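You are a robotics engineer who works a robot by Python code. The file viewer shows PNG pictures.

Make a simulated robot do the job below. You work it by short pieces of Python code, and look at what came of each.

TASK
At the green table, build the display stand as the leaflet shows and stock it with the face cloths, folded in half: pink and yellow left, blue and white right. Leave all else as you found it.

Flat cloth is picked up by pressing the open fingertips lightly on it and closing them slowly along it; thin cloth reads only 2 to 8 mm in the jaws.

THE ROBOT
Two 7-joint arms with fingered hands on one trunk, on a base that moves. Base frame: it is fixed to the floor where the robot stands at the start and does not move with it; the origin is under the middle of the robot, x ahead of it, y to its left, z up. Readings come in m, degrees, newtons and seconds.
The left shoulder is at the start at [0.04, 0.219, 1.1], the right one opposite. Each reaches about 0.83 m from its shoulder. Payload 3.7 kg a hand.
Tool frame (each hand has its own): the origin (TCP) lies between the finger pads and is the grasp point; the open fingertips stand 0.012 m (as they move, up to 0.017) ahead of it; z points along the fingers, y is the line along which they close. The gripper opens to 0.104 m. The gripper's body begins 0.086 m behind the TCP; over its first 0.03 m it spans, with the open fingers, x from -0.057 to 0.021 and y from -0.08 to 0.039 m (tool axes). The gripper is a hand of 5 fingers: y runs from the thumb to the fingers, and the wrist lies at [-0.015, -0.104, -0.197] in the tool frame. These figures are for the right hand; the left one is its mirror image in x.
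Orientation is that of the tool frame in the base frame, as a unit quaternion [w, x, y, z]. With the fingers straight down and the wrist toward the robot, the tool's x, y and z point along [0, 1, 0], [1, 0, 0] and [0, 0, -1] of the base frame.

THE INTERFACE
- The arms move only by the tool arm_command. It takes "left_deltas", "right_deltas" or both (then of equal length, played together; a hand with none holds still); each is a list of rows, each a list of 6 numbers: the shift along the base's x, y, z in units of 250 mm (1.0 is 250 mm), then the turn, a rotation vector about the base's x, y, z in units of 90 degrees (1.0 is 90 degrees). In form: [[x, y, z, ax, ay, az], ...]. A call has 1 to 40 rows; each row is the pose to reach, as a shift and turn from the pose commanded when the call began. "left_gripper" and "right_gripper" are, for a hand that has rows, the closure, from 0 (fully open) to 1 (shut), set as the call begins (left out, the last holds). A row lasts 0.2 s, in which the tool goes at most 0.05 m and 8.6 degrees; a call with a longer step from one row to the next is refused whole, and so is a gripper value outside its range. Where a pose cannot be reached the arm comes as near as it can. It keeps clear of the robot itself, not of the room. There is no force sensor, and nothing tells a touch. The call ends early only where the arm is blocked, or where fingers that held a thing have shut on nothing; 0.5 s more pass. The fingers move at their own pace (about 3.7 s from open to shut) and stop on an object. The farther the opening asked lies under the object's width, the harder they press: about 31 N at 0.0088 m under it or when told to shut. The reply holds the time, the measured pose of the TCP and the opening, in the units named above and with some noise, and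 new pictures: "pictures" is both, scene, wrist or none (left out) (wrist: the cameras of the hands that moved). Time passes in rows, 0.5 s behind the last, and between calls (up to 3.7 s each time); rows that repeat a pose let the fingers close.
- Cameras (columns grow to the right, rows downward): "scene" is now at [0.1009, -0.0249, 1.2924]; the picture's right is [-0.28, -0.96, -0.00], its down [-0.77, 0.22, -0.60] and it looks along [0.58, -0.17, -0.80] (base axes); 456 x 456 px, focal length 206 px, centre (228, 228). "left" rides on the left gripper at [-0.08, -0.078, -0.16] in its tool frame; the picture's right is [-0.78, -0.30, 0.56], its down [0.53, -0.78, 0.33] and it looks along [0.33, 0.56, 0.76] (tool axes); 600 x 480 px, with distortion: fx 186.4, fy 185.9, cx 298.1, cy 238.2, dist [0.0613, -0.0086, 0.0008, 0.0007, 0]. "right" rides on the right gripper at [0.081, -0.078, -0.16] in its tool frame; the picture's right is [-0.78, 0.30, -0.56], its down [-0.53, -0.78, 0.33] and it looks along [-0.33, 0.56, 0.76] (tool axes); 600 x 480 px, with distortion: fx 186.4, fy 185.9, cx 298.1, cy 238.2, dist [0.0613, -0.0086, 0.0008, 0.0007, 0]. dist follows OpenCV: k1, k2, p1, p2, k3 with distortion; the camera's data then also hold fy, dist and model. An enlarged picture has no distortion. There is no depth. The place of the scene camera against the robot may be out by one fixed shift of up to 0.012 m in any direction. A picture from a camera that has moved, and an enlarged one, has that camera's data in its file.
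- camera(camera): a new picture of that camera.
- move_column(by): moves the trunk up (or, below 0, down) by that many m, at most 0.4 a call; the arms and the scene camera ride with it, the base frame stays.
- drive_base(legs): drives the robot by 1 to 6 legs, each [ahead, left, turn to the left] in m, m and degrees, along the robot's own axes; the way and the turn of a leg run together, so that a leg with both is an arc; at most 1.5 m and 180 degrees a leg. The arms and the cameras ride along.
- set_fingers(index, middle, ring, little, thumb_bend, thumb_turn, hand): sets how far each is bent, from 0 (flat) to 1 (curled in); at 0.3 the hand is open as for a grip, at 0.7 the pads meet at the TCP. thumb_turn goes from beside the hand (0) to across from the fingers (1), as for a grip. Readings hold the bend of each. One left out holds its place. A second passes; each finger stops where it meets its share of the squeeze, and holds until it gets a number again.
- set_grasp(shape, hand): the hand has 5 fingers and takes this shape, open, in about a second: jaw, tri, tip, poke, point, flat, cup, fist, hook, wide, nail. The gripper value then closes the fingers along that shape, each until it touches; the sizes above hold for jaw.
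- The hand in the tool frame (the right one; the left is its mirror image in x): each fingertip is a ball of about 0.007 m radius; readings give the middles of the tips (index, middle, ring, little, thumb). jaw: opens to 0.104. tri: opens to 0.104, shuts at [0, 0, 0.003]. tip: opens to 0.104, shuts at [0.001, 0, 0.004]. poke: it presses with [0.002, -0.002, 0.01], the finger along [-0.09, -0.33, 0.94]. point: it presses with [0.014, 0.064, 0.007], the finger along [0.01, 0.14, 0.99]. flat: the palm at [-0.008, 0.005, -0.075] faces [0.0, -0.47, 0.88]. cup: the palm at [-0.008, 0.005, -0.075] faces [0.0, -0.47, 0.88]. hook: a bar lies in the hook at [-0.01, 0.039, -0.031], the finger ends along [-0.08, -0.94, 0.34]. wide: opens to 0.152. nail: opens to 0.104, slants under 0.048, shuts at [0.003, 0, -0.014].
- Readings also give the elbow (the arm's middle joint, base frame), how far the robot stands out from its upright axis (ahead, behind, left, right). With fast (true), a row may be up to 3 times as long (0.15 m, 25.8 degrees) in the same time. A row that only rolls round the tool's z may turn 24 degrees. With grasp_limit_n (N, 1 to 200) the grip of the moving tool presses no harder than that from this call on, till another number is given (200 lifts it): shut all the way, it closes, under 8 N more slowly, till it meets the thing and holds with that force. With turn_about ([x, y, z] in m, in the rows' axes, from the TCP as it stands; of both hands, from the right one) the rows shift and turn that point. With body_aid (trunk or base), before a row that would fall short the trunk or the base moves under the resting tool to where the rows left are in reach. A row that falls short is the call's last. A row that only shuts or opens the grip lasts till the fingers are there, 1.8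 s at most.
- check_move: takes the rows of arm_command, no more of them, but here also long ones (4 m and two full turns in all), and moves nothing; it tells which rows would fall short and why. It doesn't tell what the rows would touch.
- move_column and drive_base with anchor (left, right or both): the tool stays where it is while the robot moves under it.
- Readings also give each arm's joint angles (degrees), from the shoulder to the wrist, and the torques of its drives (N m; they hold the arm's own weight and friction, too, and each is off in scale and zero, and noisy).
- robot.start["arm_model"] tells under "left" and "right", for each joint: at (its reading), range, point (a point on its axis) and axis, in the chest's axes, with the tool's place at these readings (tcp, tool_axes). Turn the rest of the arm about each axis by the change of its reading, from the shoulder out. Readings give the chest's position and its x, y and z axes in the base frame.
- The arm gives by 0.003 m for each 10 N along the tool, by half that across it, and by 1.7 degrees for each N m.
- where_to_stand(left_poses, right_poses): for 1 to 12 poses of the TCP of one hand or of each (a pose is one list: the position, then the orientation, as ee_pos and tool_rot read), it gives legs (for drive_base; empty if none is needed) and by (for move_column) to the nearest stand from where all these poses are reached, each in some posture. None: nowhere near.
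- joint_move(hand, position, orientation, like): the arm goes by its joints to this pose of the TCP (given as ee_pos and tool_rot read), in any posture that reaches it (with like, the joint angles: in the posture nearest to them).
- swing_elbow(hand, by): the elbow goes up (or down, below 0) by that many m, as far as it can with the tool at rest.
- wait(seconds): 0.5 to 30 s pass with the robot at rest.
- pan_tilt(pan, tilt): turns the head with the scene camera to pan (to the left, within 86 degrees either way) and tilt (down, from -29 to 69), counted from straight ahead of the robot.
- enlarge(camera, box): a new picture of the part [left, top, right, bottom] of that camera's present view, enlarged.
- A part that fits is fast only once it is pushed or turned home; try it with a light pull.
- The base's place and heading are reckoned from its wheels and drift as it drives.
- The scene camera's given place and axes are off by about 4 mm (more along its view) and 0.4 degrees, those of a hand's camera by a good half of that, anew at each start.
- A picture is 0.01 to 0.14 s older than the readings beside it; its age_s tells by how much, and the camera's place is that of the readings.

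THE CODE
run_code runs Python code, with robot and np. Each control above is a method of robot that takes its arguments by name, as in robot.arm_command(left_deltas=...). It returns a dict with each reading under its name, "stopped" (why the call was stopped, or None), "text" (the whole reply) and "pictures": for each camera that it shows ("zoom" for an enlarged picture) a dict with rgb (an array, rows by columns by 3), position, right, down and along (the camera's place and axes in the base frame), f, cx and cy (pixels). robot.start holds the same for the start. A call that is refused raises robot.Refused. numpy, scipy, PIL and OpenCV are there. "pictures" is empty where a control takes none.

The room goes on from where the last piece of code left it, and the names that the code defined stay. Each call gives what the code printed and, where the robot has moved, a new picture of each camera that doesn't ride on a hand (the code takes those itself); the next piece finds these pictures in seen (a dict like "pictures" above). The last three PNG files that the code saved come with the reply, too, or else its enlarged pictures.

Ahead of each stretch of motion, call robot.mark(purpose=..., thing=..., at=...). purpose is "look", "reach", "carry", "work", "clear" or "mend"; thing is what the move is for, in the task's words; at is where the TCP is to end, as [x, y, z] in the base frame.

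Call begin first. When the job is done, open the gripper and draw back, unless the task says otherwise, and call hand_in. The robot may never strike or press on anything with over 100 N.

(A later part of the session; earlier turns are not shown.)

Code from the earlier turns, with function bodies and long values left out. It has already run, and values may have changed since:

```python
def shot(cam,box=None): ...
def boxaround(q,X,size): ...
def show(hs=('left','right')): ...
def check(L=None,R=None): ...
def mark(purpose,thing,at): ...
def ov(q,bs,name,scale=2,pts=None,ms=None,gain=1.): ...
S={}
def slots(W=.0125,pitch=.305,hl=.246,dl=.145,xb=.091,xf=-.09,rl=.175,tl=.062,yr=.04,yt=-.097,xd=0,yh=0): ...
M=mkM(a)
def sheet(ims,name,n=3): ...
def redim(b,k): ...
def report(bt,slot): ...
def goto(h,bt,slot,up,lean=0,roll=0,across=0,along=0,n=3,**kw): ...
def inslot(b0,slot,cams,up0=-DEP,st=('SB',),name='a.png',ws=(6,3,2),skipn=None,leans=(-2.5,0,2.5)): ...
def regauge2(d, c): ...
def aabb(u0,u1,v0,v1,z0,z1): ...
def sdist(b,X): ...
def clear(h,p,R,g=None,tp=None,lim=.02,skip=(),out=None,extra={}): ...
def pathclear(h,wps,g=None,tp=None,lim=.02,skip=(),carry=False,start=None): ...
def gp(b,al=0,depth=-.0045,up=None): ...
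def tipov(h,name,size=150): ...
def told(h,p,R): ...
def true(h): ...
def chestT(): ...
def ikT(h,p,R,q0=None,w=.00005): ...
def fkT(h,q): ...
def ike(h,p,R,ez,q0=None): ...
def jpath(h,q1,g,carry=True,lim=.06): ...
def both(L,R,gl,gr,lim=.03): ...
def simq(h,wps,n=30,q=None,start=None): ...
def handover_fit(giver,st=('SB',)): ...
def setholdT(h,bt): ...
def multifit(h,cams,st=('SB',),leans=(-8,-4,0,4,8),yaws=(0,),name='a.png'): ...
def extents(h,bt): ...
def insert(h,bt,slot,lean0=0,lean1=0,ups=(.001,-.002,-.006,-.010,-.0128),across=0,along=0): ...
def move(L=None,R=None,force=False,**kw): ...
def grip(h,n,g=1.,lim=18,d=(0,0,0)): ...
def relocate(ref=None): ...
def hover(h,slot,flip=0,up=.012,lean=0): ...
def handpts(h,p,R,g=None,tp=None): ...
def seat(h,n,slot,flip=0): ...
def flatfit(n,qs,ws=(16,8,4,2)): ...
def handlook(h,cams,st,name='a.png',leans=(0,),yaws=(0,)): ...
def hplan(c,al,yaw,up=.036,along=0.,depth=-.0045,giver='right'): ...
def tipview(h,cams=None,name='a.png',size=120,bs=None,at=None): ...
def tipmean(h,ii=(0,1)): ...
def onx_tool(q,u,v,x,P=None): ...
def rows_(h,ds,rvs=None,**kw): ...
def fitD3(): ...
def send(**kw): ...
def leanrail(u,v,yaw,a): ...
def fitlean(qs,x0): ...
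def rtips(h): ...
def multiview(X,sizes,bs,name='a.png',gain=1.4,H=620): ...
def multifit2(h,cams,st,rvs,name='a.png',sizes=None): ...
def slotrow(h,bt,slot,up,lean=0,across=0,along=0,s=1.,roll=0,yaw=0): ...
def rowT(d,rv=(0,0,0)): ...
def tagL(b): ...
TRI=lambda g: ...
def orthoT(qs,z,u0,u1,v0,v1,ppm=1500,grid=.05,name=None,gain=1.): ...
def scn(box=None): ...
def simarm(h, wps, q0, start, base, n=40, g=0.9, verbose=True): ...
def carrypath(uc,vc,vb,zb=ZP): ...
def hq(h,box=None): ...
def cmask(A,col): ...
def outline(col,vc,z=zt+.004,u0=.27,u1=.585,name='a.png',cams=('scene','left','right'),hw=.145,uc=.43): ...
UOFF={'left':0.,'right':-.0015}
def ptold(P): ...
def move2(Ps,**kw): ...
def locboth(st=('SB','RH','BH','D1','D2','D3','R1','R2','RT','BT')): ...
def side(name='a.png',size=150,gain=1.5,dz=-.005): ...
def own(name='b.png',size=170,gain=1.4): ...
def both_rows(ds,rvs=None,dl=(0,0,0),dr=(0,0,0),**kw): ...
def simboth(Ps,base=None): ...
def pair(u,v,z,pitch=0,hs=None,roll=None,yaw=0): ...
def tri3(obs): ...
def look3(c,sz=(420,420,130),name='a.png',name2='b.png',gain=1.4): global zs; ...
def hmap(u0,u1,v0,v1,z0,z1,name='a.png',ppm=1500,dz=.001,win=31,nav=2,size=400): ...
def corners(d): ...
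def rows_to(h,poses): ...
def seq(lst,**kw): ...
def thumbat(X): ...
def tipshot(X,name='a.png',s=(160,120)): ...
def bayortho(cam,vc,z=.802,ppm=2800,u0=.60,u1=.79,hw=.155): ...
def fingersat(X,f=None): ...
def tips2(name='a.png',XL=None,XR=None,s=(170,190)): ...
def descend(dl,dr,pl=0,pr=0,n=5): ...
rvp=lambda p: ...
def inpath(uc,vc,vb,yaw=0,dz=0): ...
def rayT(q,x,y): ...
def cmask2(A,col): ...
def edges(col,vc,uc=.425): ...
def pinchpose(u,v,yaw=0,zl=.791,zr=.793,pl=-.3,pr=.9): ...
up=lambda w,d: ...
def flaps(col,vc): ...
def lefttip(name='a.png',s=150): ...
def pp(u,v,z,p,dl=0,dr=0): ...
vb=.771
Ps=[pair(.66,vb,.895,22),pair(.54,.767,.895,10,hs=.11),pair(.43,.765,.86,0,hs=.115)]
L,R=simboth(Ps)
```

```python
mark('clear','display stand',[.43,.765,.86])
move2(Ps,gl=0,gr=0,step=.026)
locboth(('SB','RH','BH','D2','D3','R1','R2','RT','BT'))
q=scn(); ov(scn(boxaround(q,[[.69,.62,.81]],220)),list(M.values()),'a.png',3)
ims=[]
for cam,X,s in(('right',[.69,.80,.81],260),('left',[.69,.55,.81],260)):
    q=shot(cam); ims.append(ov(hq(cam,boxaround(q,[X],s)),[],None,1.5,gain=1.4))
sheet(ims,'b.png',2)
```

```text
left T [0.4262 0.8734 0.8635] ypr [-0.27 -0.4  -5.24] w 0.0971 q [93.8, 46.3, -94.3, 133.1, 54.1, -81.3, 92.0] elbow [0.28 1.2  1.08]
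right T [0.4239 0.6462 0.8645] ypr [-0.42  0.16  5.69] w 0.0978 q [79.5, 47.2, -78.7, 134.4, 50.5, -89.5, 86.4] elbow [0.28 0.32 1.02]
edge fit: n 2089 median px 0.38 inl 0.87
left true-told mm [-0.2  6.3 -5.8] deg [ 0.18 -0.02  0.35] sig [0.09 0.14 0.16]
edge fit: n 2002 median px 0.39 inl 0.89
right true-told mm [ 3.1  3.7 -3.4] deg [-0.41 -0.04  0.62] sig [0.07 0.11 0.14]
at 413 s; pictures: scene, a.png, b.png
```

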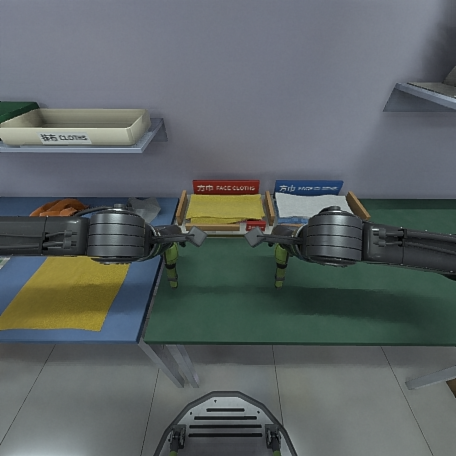

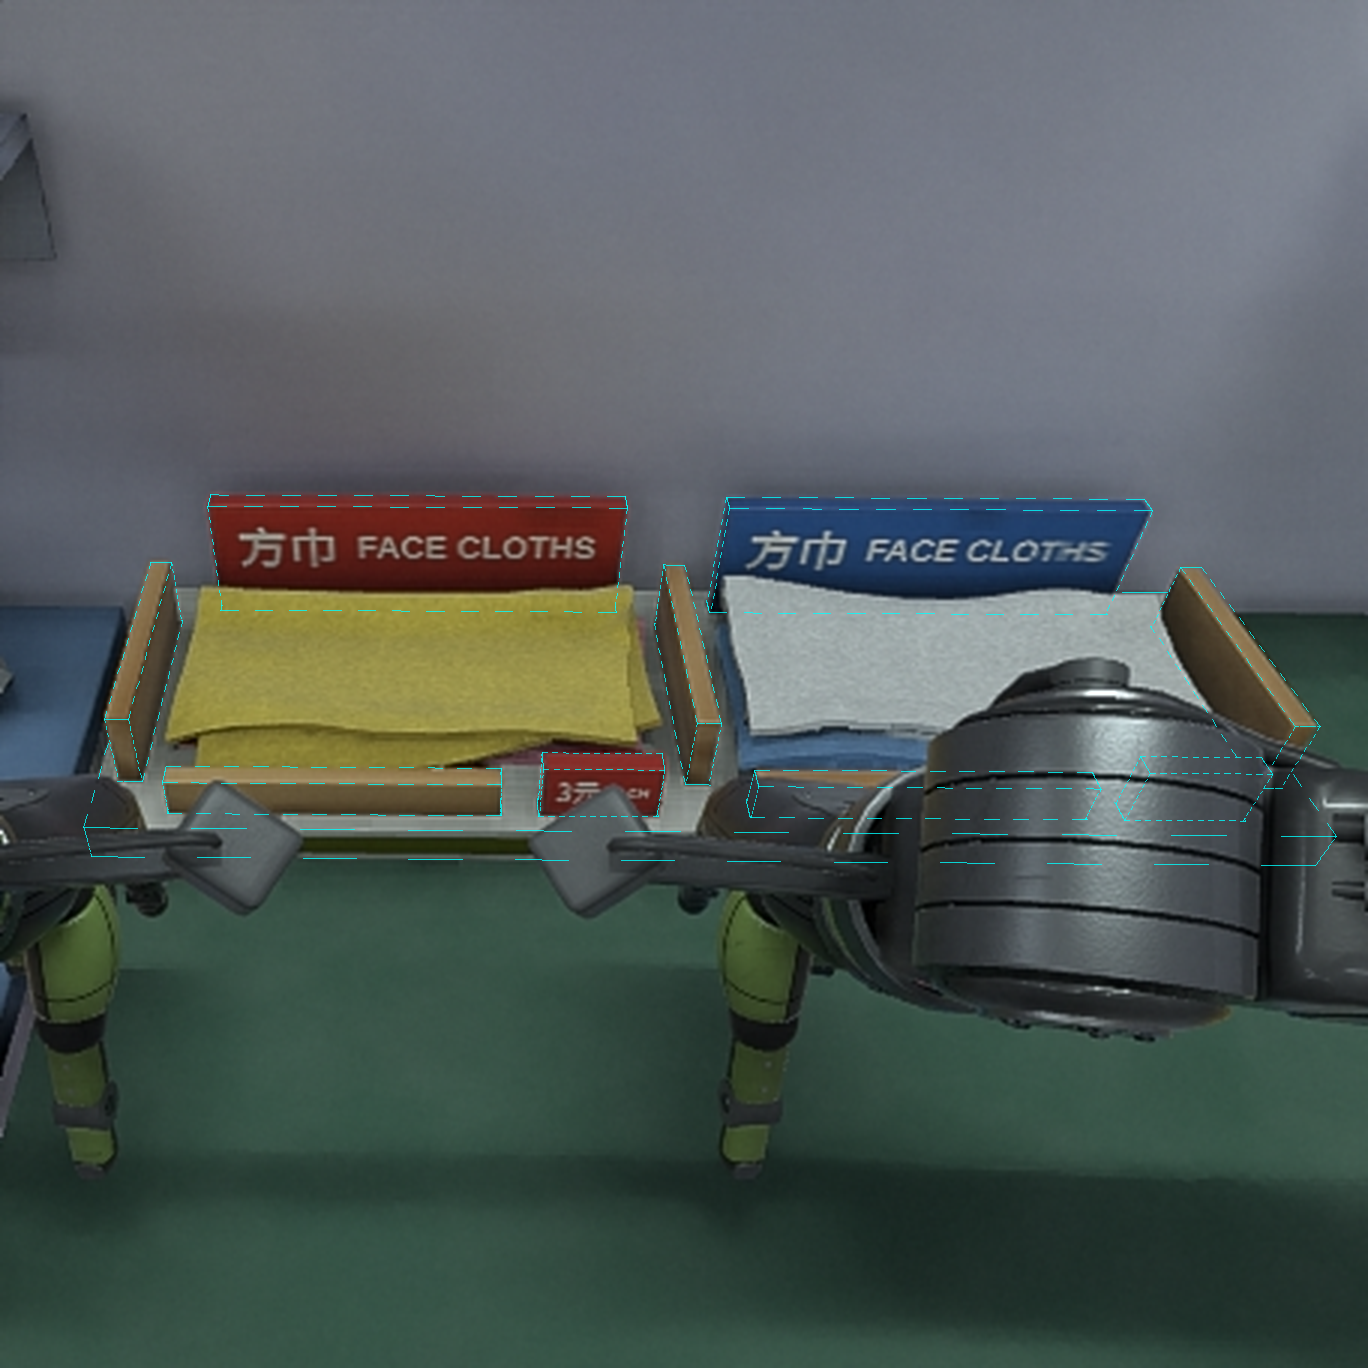

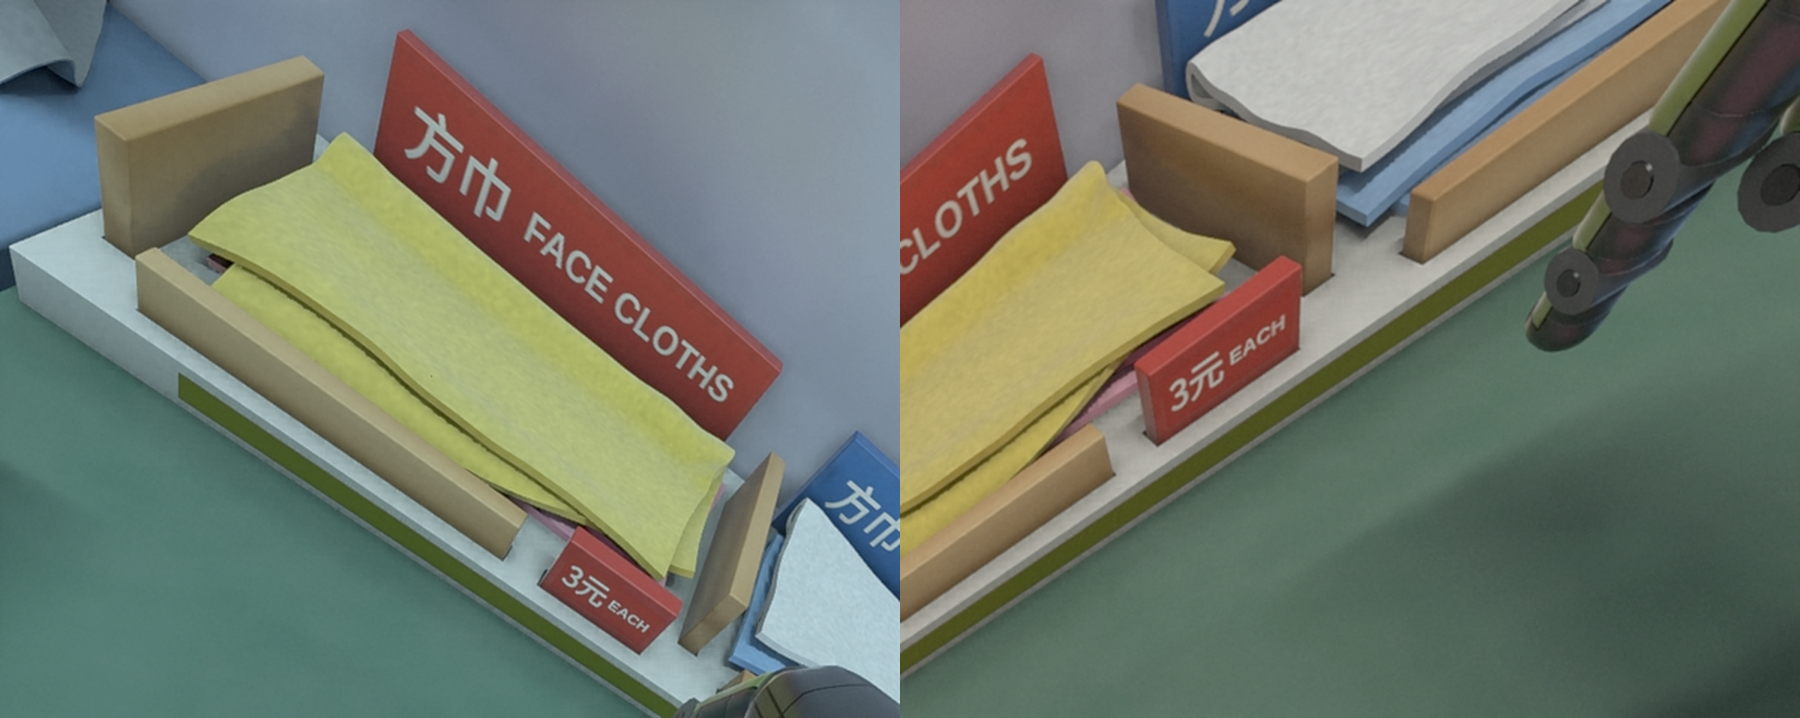

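```python
q=shot('left'); z=hq('left',boxaround(q,[[.64,.42,.81]],110)); ov(z,list(M.values()),'a.png',2,gain=1.4)
show(); print(S['left_width'],S['right_width'])
```

```text
left T [0.4262 0.8734 0.8635] ypr [-0.27 -0.4  -5.24] w 0.0971 q [93.8, 46.3, -94.3, 133.1, 54.1, -81.3, 92.0] elbow [0.28 1.2  1.08]
right T [0.4239 0.6462 0.8645] ypr [-0.42  0.16  5.69] w 0.0978 q [79.5, 47.2, -78.7, 134.4, 50.5, -89.5, 86.4] elbow [0.28 0.32 1.02]
0.0971 0.0978
at 415 s; pictures: a.png
```

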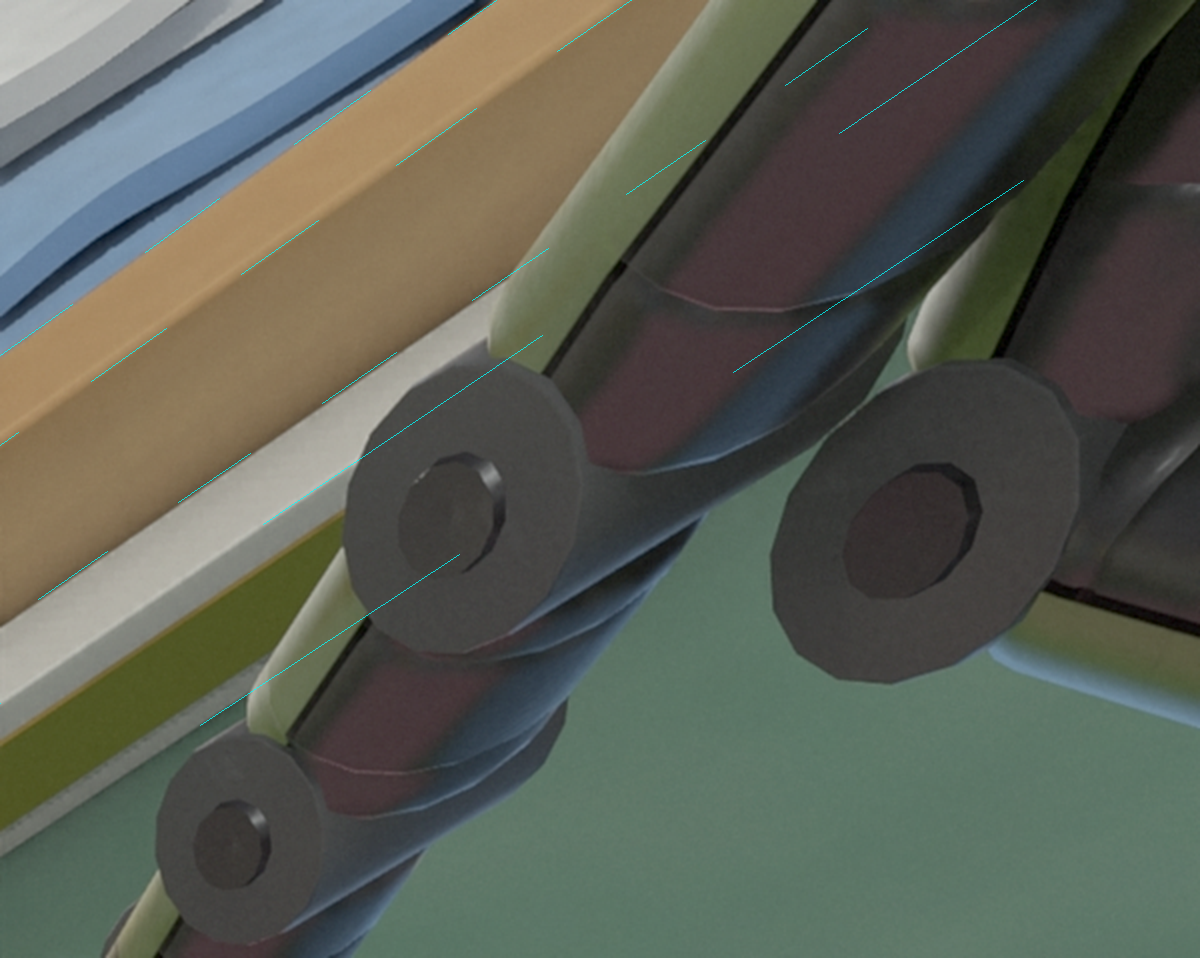

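Request:
hand_in()

```text
Handed in.
```

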